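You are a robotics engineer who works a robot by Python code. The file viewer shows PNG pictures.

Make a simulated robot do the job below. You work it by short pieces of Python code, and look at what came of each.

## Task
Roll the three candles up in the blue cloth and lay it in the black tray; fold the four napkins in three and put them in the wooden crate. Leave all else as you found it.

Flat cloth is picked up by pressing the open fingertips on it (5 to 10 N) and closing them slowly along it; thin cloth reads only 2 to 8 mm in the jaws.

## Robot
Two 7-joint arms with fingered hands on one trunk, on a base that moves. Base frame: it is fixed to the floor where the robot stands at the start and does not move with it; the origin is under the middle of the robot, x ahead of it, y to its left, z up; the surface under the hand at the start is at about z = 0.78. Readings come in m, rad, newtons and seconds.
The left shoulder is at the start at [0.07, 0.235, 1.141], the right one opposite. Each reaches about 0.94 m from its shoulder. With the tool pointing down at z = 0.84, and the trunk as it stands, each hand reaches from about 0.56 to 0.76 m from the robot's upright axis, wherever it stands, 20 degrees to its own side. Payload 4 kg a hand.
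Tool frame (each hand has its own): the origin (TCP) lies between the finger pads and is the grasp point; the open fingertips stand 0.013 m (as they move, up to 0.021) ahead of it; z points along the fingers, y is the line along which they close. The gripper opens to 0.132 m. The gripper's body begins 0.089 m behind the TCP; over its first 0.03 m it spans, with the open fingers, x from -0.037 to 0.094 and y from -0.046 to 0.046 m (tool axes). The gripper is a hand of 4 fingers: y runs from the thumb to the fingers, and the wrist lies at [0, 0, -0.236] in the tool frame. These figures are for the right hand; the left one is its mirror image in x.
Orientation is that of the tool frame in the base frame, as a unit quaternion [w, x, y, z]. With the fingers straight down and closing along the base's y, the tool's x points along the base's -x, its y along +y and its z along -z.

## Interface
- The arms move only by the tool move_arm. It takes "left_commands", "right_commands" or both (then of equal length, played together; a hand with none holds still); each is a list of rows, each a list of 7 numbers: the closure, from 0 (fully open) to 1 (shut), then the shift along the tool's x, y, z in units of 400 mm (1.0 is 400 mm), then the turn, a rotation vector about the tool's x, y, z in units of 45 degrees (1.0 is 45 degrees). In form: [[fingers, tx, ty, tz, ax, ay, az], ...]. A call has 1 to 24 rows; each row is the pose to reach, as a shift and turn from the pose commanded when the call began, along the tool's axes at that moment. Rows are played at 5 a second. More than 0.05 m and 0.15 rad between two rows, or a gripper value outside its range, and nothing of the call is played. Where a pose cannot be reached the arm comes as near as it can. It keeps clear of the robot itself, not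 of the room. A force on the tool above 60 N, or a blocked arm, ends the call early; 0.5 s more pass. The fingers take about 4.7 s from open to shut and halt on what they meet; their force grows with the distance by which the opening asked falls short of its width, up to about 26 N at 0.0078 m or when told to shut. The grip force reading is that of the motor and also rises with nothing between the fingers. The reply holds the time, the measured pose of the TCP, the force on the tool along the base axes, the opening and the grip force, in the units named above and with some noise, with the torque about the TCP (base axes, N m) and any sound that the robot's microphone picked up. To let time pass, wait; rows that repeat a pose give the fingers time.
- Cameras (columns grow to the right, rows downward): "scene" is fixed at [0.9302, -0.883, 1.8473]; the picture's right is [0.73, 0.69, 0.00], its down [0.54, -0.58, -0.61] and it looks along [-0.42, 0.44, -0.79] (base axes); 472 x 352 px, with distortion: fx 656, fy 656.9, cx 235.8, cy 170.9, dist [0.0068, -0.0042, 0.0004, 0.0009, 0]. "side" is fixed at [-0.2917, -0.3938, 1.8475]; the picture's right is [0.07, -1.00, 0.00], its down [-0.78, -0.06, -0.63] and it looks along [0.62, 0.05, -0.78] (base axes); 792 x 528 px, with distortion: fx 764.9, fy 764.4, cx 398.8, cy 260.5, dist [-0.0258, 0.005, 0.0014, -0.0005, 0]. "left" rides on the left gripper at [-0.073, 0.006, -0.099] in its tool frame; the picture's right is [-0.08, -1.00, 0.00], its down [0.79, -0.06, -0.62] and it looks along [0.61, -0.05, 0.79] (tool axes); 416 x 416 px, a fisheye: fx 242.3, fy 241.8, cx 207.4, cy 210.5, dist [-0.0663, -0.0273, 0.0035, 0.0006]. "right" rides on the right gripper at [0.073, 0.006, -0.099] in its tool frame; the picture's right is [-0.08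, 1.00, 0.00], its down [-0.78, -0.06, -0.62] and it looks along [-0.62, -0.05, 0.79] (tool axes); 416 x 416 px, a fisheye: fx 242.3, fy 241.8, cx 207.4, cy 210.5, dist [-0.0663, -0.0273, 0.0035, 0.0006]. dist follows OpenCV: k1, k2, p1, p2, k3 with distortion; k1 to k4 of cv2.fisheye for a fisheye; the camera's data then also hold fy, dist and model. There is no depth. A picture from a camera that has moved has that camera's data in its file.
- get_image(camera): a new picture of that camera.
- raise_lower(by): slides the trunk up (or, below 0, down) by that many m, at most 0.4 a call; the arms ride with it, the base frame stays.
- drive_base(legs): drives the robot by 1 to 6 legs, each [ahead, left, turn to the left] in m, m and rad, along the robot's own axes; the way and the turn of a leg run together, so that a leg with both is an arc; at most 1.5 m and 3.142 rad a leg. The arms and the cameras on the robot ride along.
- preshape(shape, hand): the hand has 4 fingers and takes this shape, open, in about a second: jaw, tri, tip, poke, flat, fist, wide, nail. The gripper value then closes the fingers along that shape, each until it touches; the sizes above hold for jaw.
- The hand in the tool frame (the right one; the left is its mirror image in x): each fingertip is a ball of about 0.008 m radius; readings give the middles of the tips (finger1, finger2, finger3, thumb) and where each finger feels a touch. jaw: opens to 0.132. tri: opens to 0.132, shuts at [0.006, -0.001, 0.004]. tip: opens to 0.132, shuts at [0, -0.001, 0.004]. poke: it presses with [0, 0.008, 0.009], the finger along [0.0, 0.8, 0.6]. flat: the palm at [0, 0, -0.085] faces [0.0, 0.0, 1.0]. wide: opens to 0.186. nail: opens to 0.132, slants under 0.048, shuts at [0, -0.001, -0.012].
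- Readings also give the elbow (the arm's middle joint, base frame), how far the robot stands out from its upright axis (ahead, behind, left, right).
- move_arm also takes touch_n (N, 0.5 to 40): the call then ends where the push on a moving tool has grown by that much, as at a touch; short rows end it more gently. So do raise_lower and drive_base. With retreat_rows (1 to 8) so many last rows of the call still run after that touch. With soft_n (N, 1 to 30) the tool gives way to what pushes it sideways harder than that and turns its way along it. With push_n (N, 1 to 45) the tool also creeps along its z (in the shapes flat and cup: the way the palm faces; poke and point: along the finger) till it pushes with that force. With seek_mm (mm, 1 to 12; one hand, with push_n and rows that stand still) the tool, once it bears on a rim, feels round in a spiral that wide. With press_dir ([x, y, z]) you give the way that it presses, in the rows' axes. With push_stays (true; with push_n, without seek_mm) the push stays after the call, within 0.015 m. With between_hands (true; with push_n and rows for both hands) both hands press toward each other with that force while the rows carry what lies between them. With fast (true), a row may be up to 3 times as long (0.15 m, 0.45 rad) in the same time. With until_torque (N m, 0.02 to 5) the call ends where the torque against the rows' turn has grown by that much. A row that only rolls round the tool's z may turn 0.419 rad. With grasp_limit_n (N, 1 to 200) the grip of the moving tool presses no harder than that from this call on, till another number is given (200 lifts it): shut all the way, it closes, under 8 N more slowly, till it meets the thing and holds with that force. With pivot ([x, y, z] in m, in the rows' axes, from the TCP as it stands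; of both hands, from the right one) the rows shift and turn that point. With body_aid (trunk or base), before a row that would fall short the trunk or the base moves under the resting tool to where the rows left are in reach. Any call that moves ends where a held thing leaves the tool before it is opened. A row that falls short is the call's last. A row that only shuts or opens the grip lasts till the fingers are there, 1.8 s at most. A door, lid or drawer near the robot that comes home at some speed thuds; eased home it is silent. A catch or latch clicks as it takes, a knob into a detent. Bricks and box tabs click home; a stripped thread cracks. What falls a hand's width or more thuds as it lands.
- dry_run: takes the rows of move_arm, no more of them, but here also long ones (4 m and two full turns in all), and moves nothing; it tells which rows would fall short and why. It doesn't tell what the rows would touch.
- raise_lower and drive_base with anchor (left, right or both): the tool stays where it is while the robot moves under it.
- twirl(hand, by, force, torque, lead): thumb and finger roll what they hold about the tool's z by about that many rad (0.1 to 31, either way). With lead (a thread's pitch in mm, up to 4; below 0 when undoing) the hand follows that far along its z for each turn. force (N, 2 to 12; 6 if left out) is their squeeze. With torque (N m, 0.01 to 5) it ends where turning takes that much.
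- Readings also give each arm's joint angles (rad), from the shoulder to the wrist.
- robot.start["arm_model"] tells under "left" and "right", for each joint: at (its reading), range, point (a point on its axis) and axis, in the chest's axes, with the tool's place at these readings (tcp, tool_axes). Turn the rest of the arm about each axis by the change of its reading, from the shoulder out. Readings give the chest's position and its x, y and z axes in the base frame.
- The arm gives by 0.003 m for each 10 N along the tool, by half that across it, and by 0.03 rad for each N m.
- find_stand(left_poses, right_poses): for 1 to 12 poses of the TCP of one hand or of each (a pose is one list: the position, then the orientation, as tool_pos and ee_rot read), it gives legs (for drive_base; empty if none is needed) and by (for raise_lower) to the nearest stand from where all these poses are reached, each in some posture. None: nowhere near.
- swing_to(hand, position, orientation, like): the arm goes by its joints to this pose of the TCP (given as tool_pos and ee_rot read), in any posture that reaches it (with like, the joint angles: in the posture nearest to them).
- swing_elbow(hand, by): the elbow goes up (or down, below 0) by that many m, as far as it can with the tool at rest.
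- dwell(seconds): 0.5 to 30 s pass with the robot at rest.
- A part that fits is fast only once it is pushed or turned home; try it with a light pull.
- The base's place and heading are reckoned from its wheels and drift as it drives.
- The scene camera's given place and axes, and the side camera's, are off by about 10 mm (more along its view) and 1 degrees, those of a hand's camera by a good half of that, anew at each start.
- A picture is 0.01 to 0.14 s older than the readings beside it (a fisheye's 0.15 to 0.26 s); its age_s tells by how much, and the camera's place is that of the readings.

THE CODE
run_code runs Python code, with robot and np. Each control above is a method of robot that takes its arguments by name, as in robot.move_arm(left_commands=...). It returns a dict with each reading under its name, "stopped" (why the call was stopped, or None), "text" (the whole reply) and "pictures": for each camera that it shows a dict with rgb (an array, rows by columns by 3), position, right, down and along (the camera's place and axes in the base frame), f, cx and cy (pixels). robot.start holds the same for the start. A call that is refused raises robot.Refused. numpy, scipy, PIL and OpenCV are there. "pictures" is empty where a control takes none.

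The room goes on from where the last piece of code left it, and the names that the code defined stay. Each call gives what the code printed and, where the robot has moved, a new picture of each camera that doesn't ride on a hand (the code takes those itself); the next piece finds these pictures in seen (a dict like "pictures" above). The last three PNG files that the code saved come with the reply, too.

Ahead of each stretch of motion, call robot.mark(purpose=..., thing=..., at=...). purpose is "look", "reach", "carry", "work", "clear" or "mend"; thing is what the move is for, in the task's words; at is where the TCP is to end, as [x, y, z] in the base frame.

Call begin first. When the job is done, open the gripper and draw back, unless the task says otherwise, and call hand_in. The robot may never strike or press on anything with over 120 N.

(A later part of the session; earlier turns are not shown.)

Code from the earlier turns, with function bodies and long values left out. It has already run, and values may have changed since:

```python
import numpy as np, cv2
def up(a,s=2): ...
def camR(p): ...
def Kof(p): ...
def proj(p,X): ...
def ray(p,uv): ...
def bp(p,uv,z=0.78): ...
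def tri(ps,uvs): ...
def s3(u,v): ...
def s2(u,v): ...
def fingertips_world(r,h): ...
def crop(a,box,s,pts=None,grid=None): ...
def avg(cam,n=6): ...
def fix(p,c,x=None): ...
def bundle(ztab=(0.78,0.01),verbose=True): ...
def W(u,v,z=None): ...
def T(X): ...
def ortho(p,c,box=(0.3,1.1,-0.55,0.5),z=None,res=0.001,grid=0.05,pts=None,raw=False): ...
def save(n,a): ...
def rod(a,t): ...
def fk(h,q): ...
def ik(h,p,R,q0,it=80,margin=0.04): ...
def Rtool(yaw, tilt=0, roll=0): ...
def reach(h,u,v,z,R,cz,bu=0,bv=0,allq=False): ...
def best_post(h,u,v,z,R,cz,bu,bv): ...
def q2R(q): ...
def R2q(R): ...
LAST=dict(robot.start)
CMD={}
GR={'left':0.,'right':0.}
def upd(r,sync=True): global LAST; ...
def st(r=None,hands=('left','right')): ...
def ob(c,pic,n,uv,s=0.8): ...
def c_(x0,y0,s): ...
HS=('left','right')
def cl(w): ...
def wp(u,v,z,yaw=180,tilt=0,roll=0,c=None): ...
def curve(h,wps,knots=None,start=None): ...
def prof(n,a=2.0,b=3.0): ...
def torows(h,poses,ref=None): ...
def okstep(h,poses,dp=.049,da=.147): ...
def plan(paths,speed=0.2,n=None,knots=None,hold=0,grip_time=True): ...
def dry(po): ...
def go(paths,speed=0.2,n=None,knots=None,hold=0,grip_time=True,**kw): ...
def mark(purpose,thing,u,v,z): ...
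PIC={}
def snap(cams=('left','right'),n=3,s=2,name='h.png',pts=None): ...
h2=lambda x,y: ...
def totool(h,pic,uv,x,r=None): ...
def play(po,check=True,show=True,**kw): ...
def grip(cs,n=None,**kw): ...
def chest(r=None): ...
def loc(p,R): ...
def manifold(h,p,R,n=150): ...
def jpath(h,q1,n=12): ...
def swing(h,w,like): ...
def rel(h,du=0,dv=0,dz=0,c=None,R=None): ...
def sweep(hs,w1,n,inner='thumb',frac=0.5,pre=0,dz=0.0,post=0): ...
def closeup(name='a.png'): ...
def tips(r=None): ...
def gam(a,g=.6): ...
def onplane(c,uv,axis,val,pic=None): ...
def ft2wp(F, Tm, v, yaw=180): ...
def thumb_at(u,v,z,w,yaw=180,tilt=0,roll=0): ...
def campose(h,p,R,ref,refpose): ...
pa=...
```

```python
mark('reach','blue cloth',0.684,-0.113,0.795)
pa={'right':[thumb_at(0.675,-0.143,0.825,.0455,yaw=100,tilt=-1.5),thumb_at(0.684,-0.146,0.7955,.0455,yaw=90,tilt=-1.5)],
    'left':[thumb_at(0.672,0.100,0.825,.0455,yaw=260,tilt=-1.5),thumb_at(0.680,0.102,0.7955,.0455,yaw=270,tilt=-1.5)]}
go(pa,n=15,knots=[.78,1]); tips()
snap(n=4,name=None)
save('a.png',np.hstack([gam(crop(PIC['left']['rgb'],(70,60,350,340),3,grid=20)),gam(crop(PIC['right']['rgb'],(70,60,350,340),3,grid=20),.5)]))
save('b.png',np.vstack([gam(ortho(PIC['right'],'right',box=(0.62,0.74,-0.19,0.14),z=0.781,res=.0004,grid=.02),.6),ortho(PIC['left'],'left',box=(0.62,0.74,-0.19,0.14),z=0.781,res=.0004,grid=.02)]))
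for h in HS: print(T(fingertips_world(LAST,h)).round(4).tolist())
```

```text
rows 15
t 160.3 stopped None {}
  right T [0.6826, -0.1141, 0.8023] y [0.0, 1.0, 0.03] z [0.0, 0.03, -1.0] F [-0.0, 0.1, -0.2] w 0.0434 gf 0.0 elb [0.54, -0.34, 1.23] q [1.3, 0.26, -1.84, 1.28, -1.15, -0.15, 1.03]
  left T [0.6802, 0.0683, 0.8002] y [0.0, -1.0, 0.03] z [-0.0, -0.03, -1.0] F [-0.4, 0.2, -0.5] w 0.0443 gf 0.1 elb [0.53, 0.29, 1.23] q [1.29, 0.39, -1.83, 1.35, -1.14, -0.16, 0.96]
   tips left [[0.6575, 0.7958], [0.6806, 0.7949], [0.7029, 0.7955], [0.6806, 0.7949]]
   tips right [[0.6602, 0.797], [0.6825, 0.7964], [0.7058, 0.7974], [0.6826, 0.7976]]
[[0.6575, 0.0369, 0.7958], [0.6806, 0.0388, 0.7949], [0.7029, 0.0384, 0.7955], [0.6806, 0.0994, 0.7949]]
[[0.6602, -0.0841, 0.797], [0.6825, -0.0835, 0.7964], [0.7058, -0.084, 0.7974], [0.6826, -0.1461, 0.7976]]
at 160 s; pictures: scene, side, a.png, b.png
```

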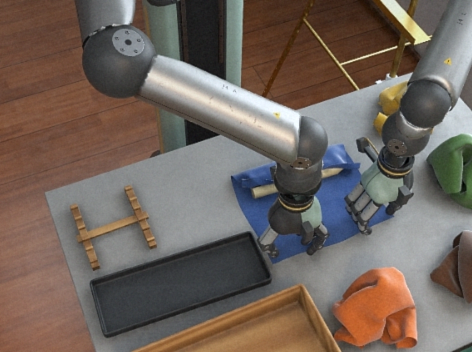

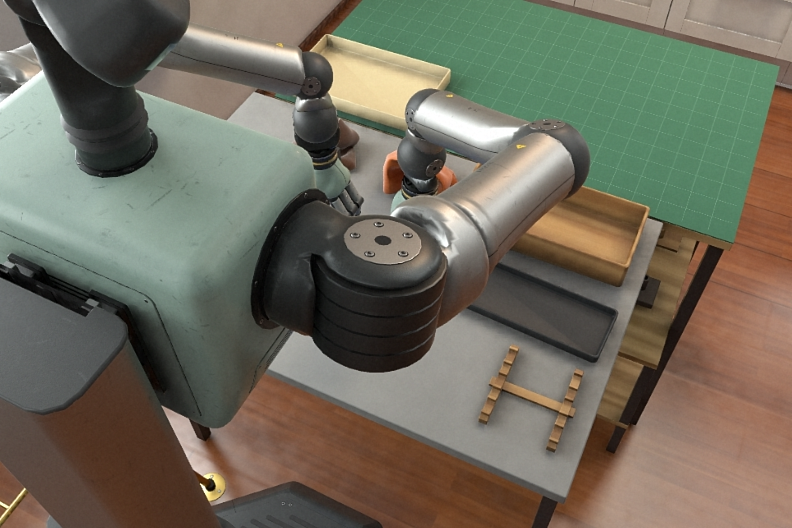

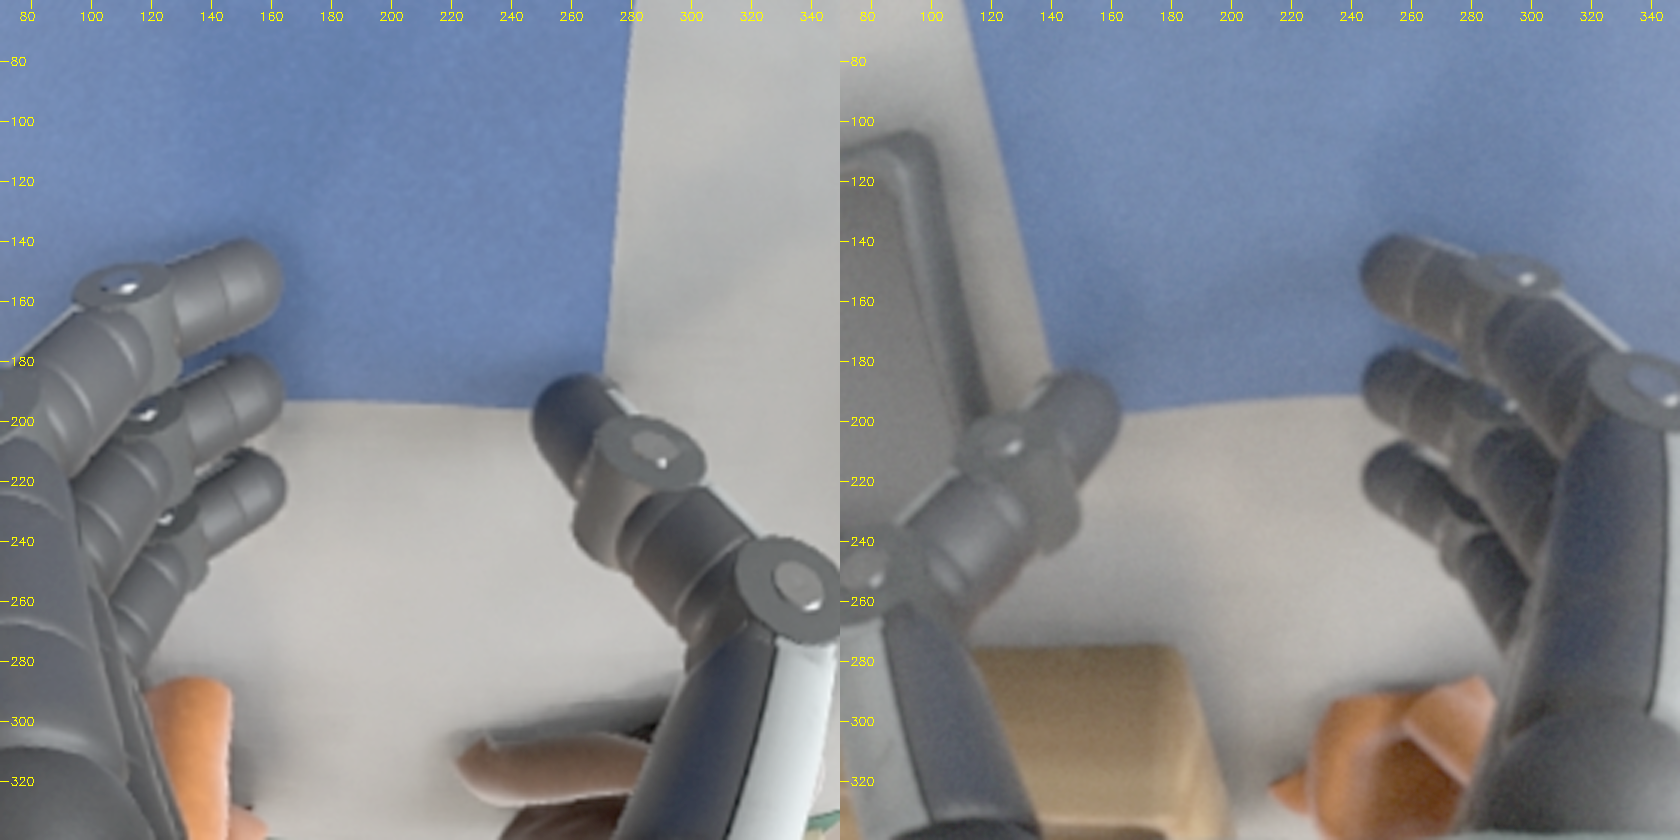

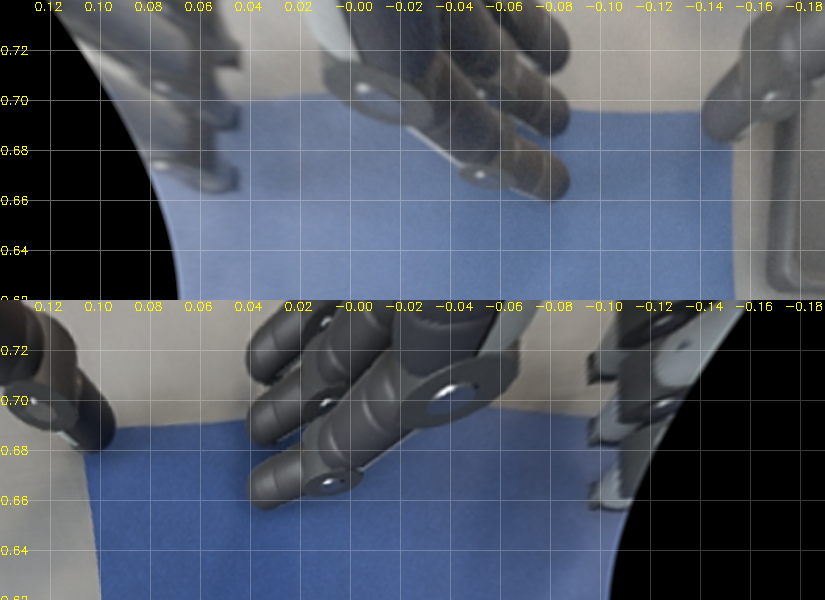

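```python
mark('work','blue cloth',0.683,-0.092,0.793)
r=play({h:[rel(h,dz=-.003)]*5 for h in HS},push_n=8); tips()
for h in HS: GR[h]=cl(r[h+'_grip_width'])
r=play(sweep(HS,0.016,13,inner='finger',frac=.5,dz=.001),push_n=8,grasp_limit_n=8); tips()
closeup()
```

```text
rows 5
t 161.5 stopped None {}
  left T [0.6802, 0.0686, 0.7942] y [0.0, -1.0, 0.02] z [-0.0, -0.02, -1.0] F [0.3, 1.0, 7.0] w 0.0453 gf 0.1 elb [0.53, 0.28, 1.23] q [1.28, 0.37, -1.83, 1.33, -1.13, -0.16, 0.95]
  right T [0.6824, -0.1138, 0.7954] y [0.0, 1.0, 0.02] z [0.01, 0.02, -1.0] F [-1.2, -0.0, 9.8] w 0.0446 gf 0.0 elb [0.54, -0.34, 1.23] q [1.29, 0.24, -1.85, 1.26, -1.13, -0.16, 1.02]
   tips left [[0.6575, 0.7894], [0.6798, 0.7902], [0.7029, 0.7892], [0.6799, 0.7909]]
   tips right [[0.66, 0.7898], [0.6824, 0.7894], [0.7056, 0.7906], [0.6822, 0.7914]]
rows 13
t 164.6 stopped None {'left_touch': [None, None, [0.024, 0.0096, 0.0134], None]}
  left T [0.6802, 0.052, 0.7929] y [0.0, -1.0, 0.03] z [-0.0, -0.03, -1.0] F [-1.4, -1.5, 9.7] w 0.0143 gf 1.6 elb [0.53, 0.27, 1.22] q [1.27, 0.34, -1.82, 1.31, -1.13, -0.16, 0.96]
  right T [0.6828, -0.0989, 0.793] y [0.0, 1.0, 0.03] z [0.01, 0.03, -1.0] F [0.1, 1.1, 6.8] w 0.0183 gf 7.8 elb [0.54, -0.33, 1.22] q [1.28, 0.21, -1.84, 1.23, -1.13, -0.16, 1.02]
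   tips left [[0.6579, 0.7897], [0.6801, 0.7893], [0.7035, 0.7885], [0.68, 0.7912]]
   tips right [[0.6601, 0.7903], [0.6825, 0.7888], [0.7066, 0.7897], [0.683, 0.7932]]
at 165 s; pictures: scene, side, a.png
```

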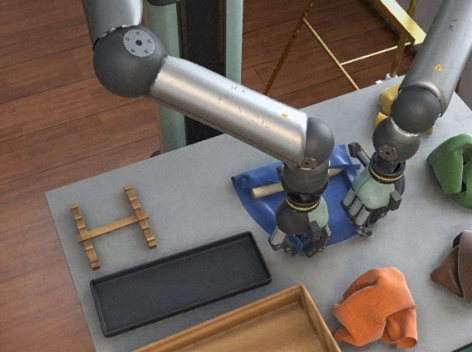

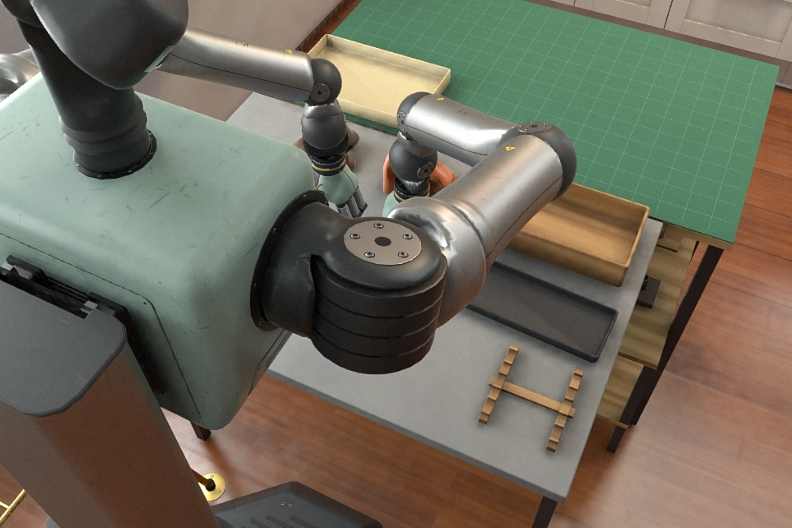

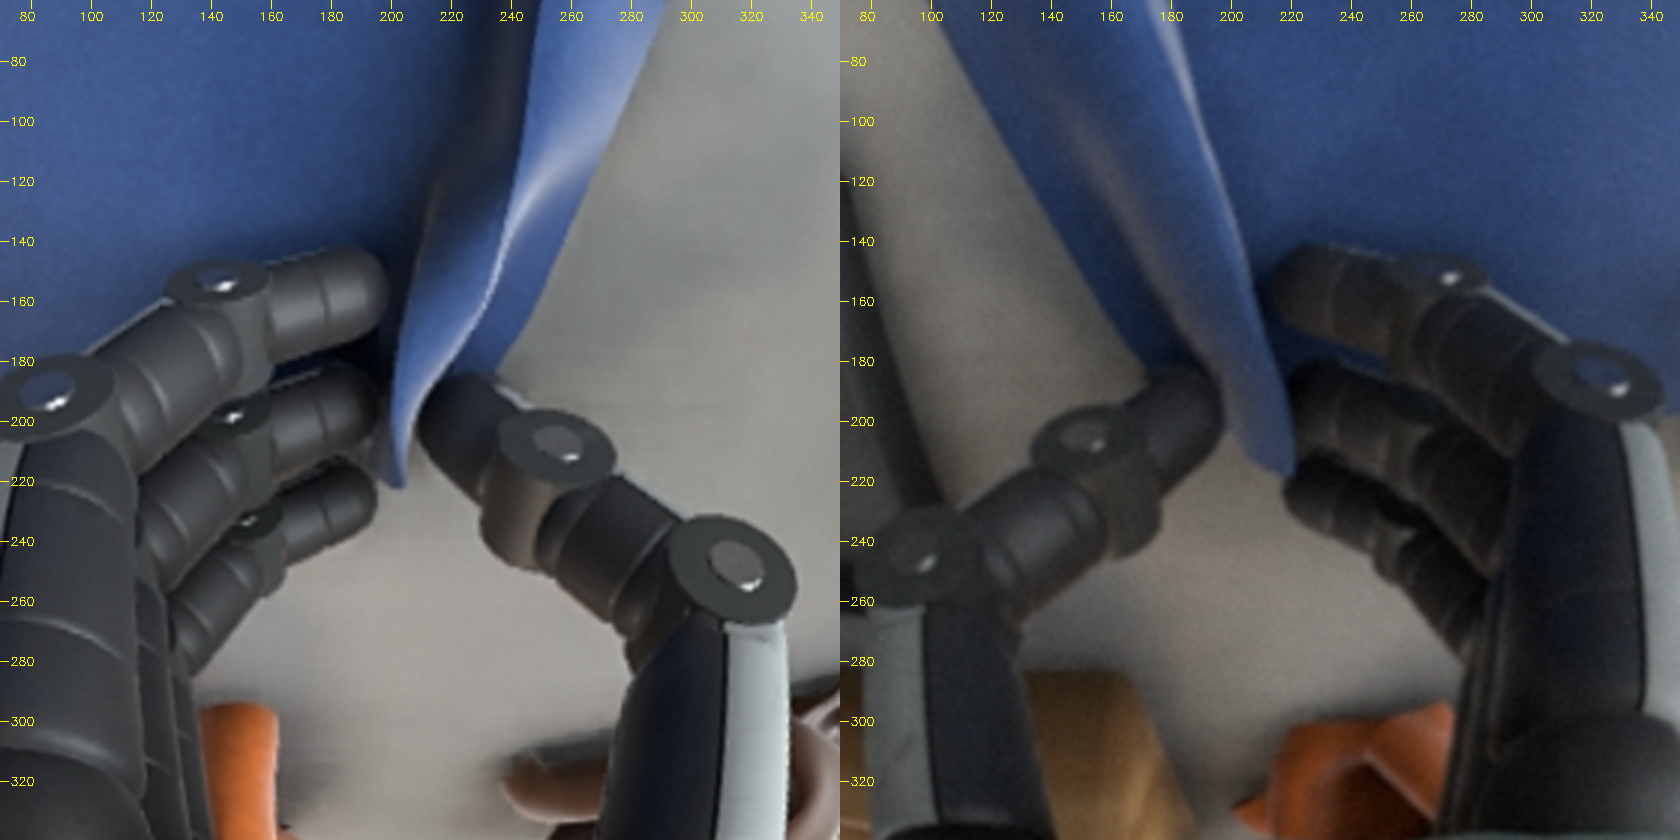

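```python
r=play(sweep(HS,0.0,6,inner='finger',frac=.25,dz=.0005,post=3),push_n=5,grasp_limit_n=7); tips()
def invol(th,L0=0.133,c=(0.543,0.792),r_=0.0135):
    t=np.radians(th); L=L0-r_*t
    return c[0]+r_*np.sin(t)+L*np.cos(t), c[1]-r_*np.cos(t)+L*np.sin(t)+0.003
vr=T(CMD['right'][0])[1]; vl=T(CMD['left'][0])[1]; print(vr,vl)
mark('work','blue cloth',0.46,vr,0.805)
pa={'right':[],'left':[]}
for th in(20,45,70,95):
    u,z=invol(th); pa['right'].append(wp(u,vr,z,90,roll=-20*th/180)); pa['left'].append(wp(u-.001,vl,z,270,roll=20*th/180))
go(pa,n=13)
closeup()
```

```text
rows 9
t 167.3 stopped None {}
  left T [0.6804, 0.0496, 0.7925] y [0.0, -1.0, 0.03] z [-0.0, -0.03, -1.0] F [-0.6, 0.1, 4.8] w 0.009 gf 6.8 elb [0.53, 0.27, 1.22] q [1.27, 0.33, -1.82, 1.3, -1.14, -0.17, 0.96]
  right T [0.6826, -0.0951, 0.7931] y [0.0, 1.0, 0.03] z [0.01, 0.03, -1.0] F [-0.2, 1.1, 5.3] w 0.0105 gf 7.2 elb [0.54, -0.33, 1.22] q [1.28, 0.2, -1.84, 1.23, -1.13, -0.16, 1.02]
   tips left [[0.658, 0.7889], [0.6801, 0.7902], [0.7026, 0.7887], [0.6808, 0.7916]]
   tips right [[0.6594, 0.7889], [0.6832, 0.7896], [0.7058, 0.79], [0.6824, 0.792]]
-0.09510600933819392 0.04958081454529136
rows 13
t 170.4 stopped None {}
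  right T [0.5468, -0.0958, 0.9049] y [-0.0, 1.0, -0.0] z [0.18, -0.0, -0.98] F [0.2, 0.8, 0.1] w 0.0071 gf 6.9 elb [0.56, -0.34, 1.33] q [1.61, 0.25, -2.01, 2.08, -1.22, -0.35, 1.79]
  left T [0.5456, 0.0496, 0.9037] y [0.0, -1.0, 0.0] z [0.18, -0.0, -0.98] F [-0.9, -0.8, -0.8] w 0.0059 gf 7.0 elb [0.54, 0.31, 1.31] q [1.55, 0.45, -1.97, 2.17, -1.26, -0.43, 1.69]
at 171 s; pictures: scene, side, a.png
```

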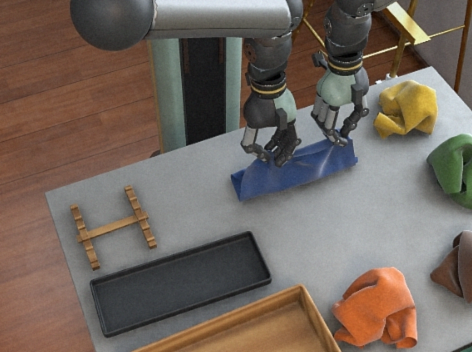

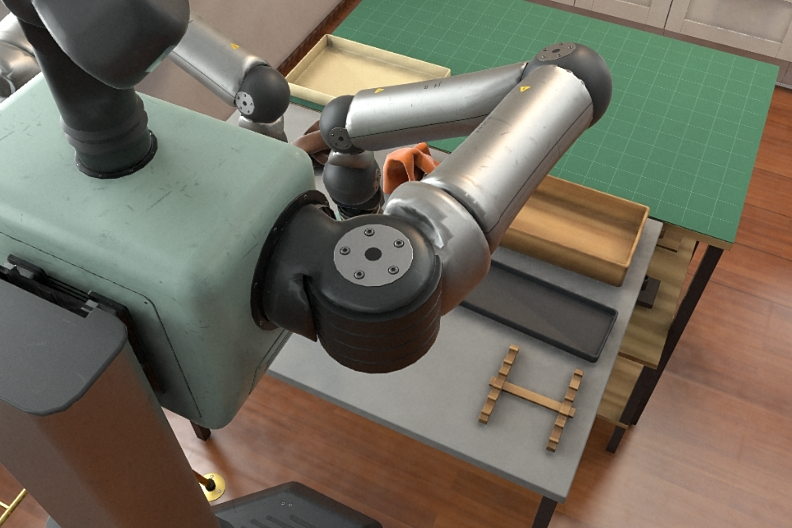

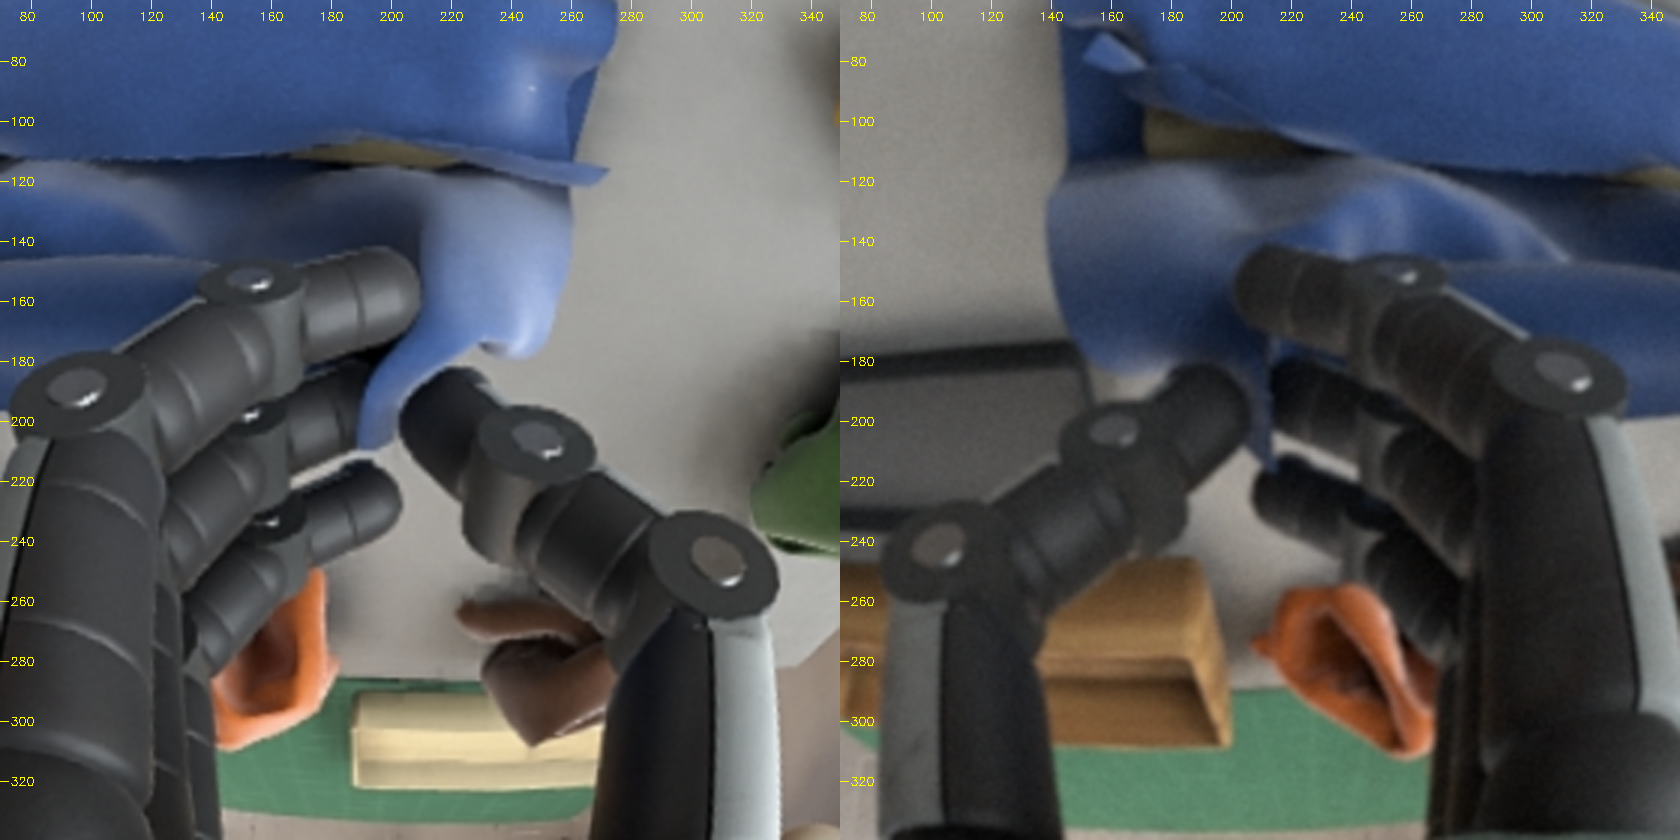

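```python
pa={'right':[],'left':[]}
for th in(120,145,168):
    u,z=invol(th); print(u,z); pa['right'].append(wp(u,vr,z,90,roll=-22*th/168)); pa['left'].append(wp(u-.001,vl,z,270,roll=22*th/168))
go(pa,n=11)
snap(n=3)
PIC['scene']=avg('scene',6); save('c.png',gam(crop(PIC['scene']['rgb'],(200,100,390,230),6,grid=10),.7))
```

```text
0.5023285098922441 0.8924450872861684
0.46978224223436427 0.8627480828665903
0.45443223751750034 0.8276272570987653
DRY: left hand would fall short: row 6, 7, 8, 9, 10, 11 (row 6: the arm would meet the other arm; short by 0.014 m and 0.017 rad; another posture of the arm reaches the last pose; with body_aid the robot looks for a place from which the rows are in reach)
left fingertips at the last pose, as now bent (base frame): [[0.418, -0.123, 0.812], [0.437, -0.133, 0.821], [0.458, -0.138, 0.83], [0.443, -0.116, 0.824]]
right fingertips at the last pose, as now bent (base frame): [[0.37, -0.245, 0.814], [0.391, -0.25, 0.822], [0.409, -0.261, 0.831], [0.382, -0.267, 0.825]]
Traceback (most recent call last):
  File "code71", line 5, in <module>
    go(pa,n=11)
    ~~^^^^^^^^^
  File "code15", line 65, in go
    return play(plan(paths,speed,n,knots,hold,grip_time),**kw)
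  File "code17", line 5, in play
    if check and not dry(po): raise RuntimeError('not in reach')
                              ^^^^^^^^^^^^^^^^^^^^^^^^^^^^^^^^^^
RuntimeError: not in reach
at 171 s; pictures: scene, side
```

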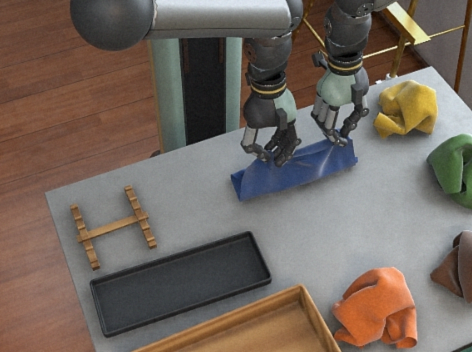

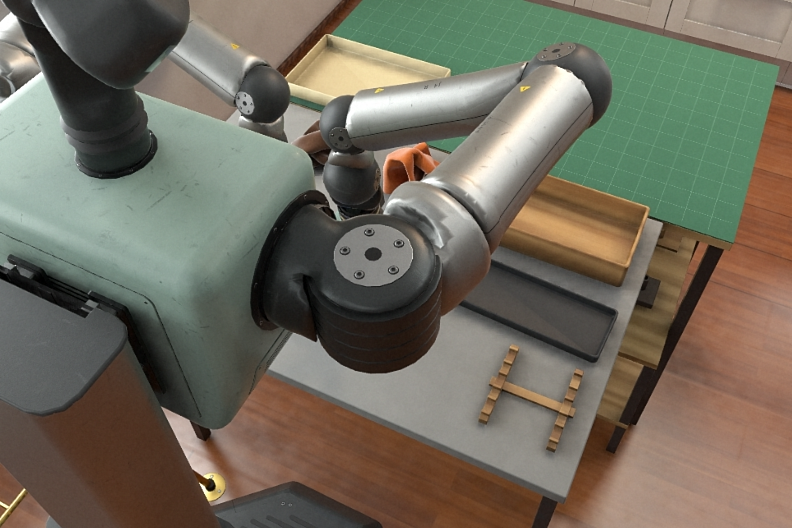

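```python
pa={'right':[],'left':[]}
for th,tl in((120,-6),(145,-10),(168,-11)):
    u,z=invol(th); pa['right'].append(wp(u,vr,z,90,tl,roll=-20*th/168)); pa['left'].append(wp(u-.001,vl,z,270,tl,roll=20*th/168))
go(pa,n=11)
snap(n=3)
PIC['scene']=avg('scene',6); save('c.png',gam(crop(PIC['scene']['rgb'],(200,100,390,230),6,grid=10),.7))
```

```text
rows 11
t 173.3 stopped None {}
  right T [0.4547, -0.0968, 0.8258] y [-0.0, 0.98, 0.19] z [0.34, 0.18, -0.93] F [0.6, 0.2, 0.4] w 0.0053 gf 6.7 elb [0.54, -0.36, 1.23] q [1.32, 0.29, -2.22, 2.23, -0.99, -1.0, 1.82]
  left T [0.4535, 0.0503, 0.8245] y [-0.0, -0.98, 0.19] z [0.34, -0.18, -0.92] F [-0.7, 0.2, -1.5] w 0.0059 gf 6.9 elb [0.49, 0.37, 1.21] q [1.23, 0.62, -2.18, 2.31, -0.73, -1.07, 1.32]
at 173 s; pictures: scene, side, h.png, c.png
```

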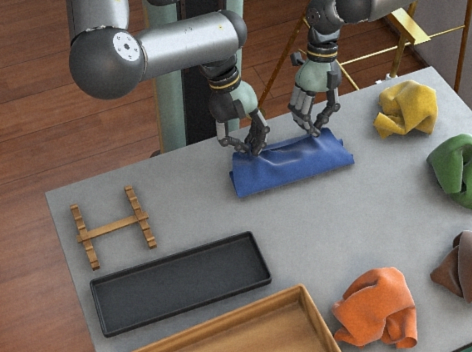

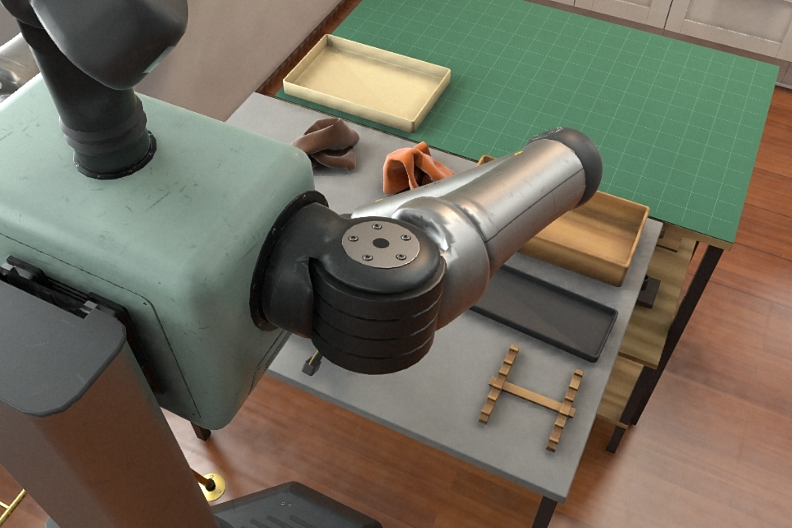

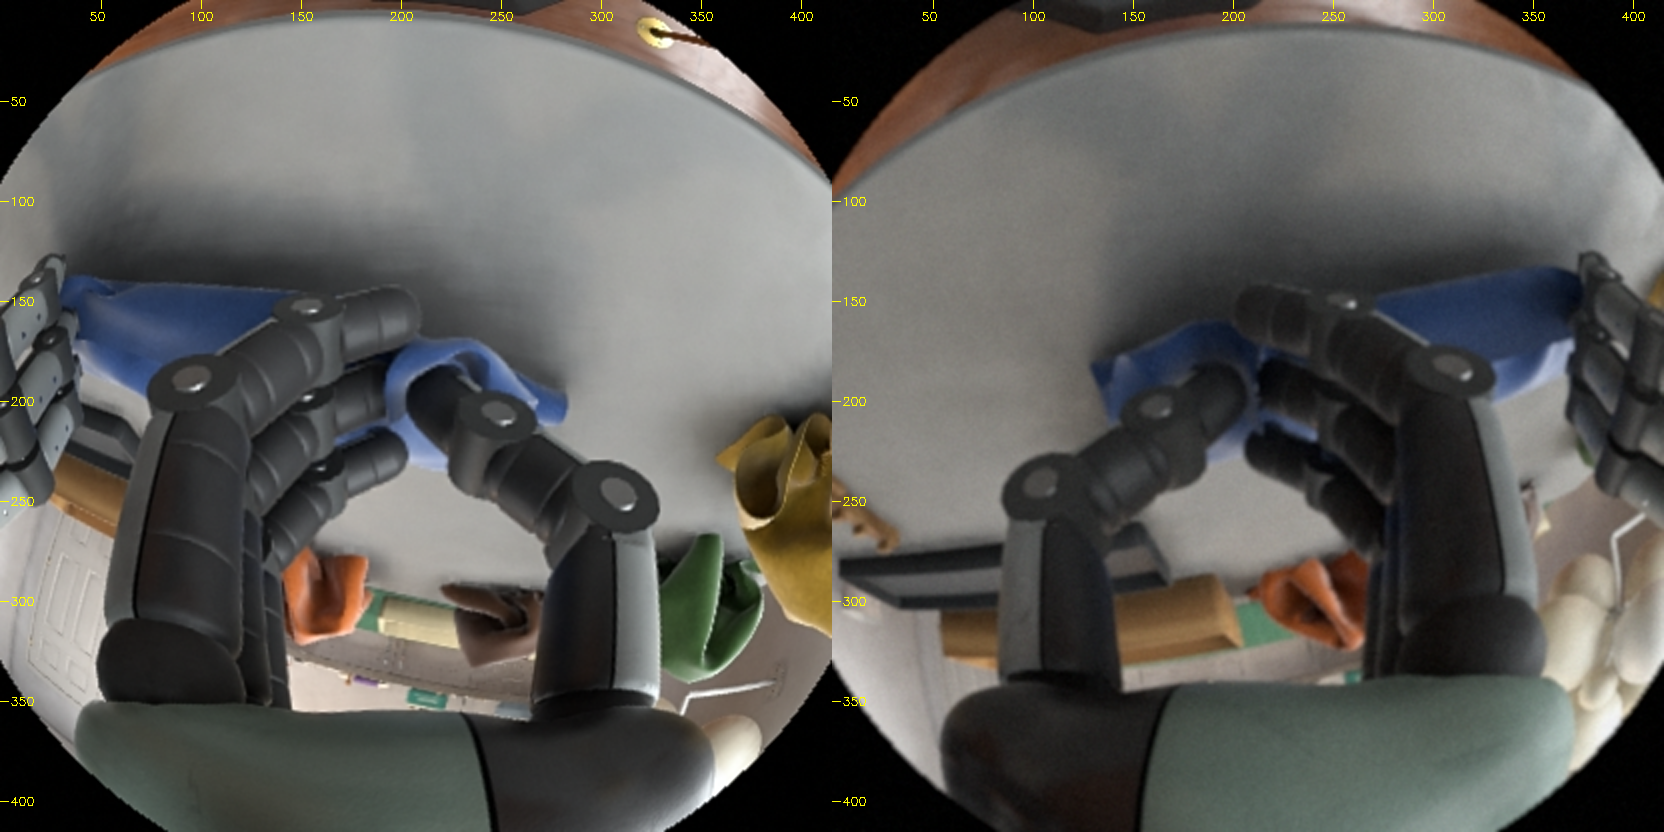

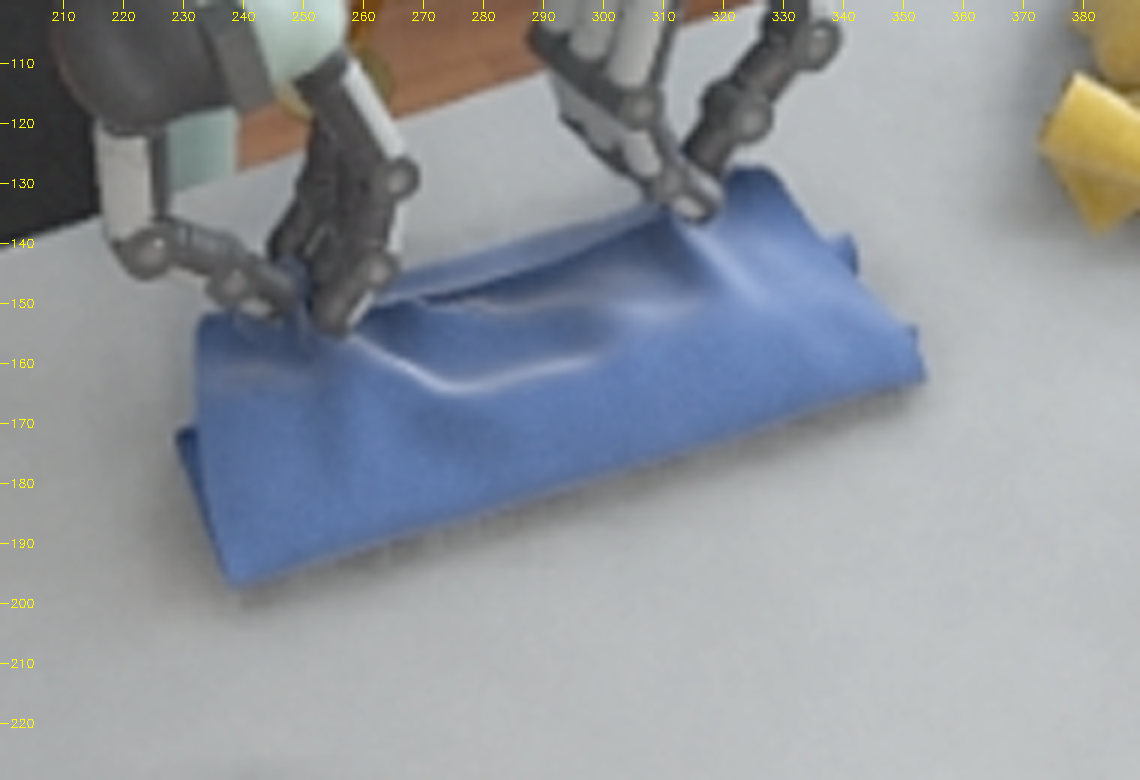

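```python
mark('clear','blue cloth',0.42,vr-.015,0.84)
for h in HS: GR[h]=cl(.004)
pa={'right':[wp(0.449,vr-.004,0.824,90,-11,roll=-20,c=cl(.016)),wp(0.432,vr-.014,0.820,90,-11,roll=-12,c=cl(.030)),wp(0.412,vr-.02,0.826,90,-10,roll=-4,c=cl(.036))],
    'left':[wp(0.448,vl+.004,0.824,270,-11,roll=20,c=cl(.016)),wp(0.431,vl+.014,0.820,270,-11,roll=12,c=cl(.030)),wp(0.411,vl+.02,0.826,270,-10,roll=4,c=cl(.036))]}
go(pa,n=11,knots=[.3,.68,1])
snap(n=3)
PIC['scene']=avg('scene',6); save('c.png',gam(crop(PIC['scene']['rgb'],(200,100,390,230),6,grid=10),.7))
```

```text
rows 11
t 176.0 stopped None {}
  right T [0.4125, -0.1163, 0.825] y [-0.0, 0.98, 0.17] z [0.07, 0.17, -0.98] F [-0.3, 0.1, -0.5] w 0.0344 gf 0.0 elb [0.53, -0.4, 1.24] q [1.36, 0.42, -2.19, 2.26, -0.91, -0.68, 1.65]
  left T [0.4112, 0.0692, 0.8231] y [-0.0, -0.98, 0.17] z [0.07, -0.17, -0.98] F [-0.4, 0.5, -0.6] w 0.0341 gf 0.0 elb [0.48, 0.38, 1.23] q [1.28, 0.68, -2.14, 2.32, -0.89, -0.72, 1.4]
at 176 s; pictures: scene, side, h.png, c.png
```

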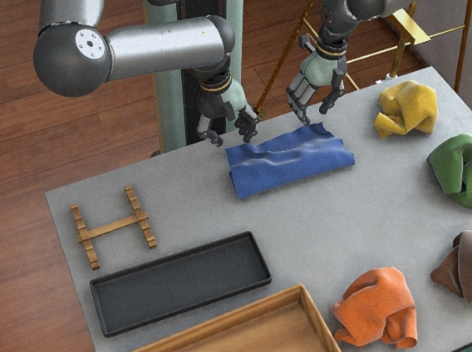

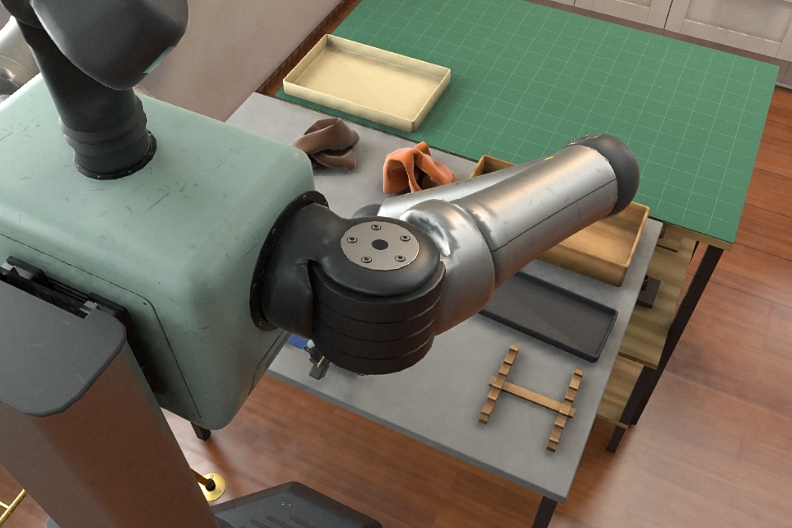

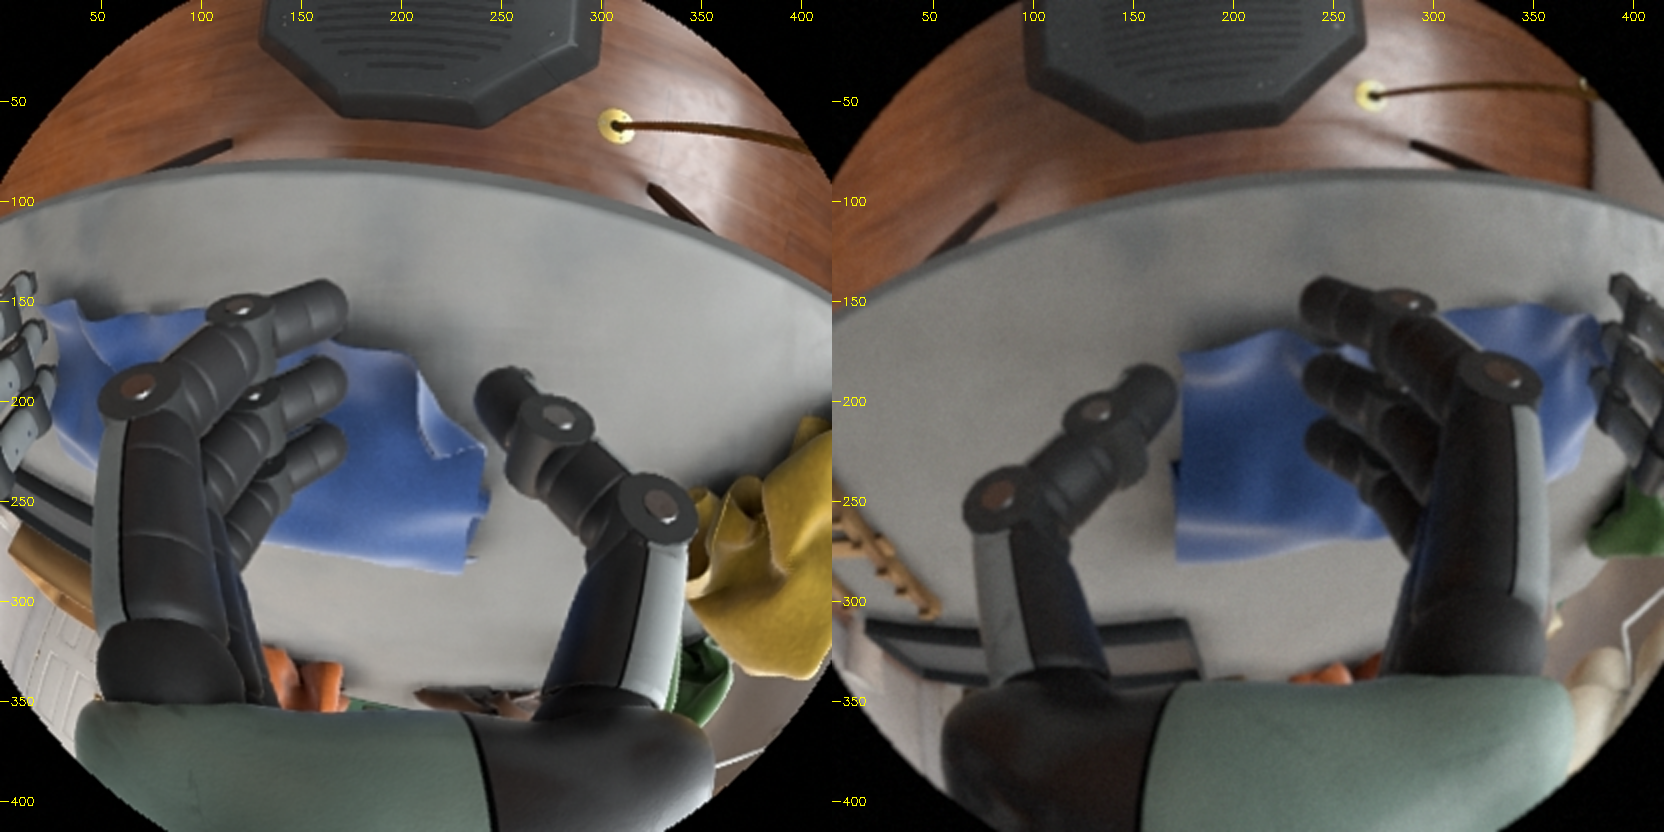

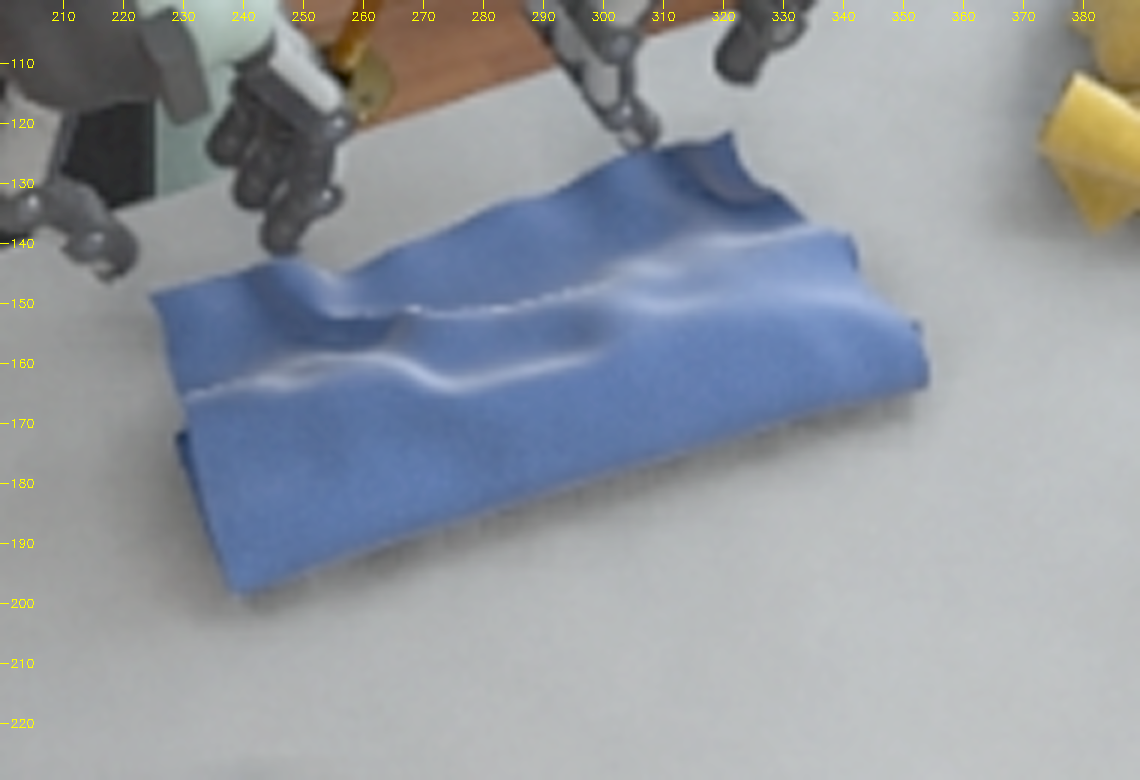

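```python
snap(('left','right'),n=3,name='h.png')
PIC['scene']=avg('scene',5); PIC['side']=avg('side',5)
save('s.png',crop(PIC['scene']['rgb'],(0,0,472,352),3,grid=20))
save('o.png',np.hstack([ortho(PIC['scene'],'scene',(0.35,0.8,-0.55,0.2),z=0.782,res=.001),ortho(PIC['left'],'left',(0.35,0.8,-0.25,0.2),z=0.782,res=.001)]))
st()
```

```text
t 176.0 stopped None {}
  left T [0.4112, 0.0692, 0.8231] y [-0.0, -0.98, 0.17] z [0.07, -0.17, -0.98] F [-0.4, 0.5, -0.6] w 0.0341 gf 0.0 elb [0.48, 0.38, 1.23] q [1.28, 0.68, -2.14, 2.32, -0.89, -0.72, 1.4]
  right T [0.4125, -0.1163, 0.825] y [-0.0, 0.98, 0.17] z [0.07, 0.17, -0.98] F [-0.3, 0.1, -0.5] w 0.0344 gf 0.0 elb [0.53, -0.4, 1.24] q [1.36, 0.42, -2.19, 2.26, -0.91, -0.68, 1.65]
at 176 s; pictures: h.png, s.png, o.png
```

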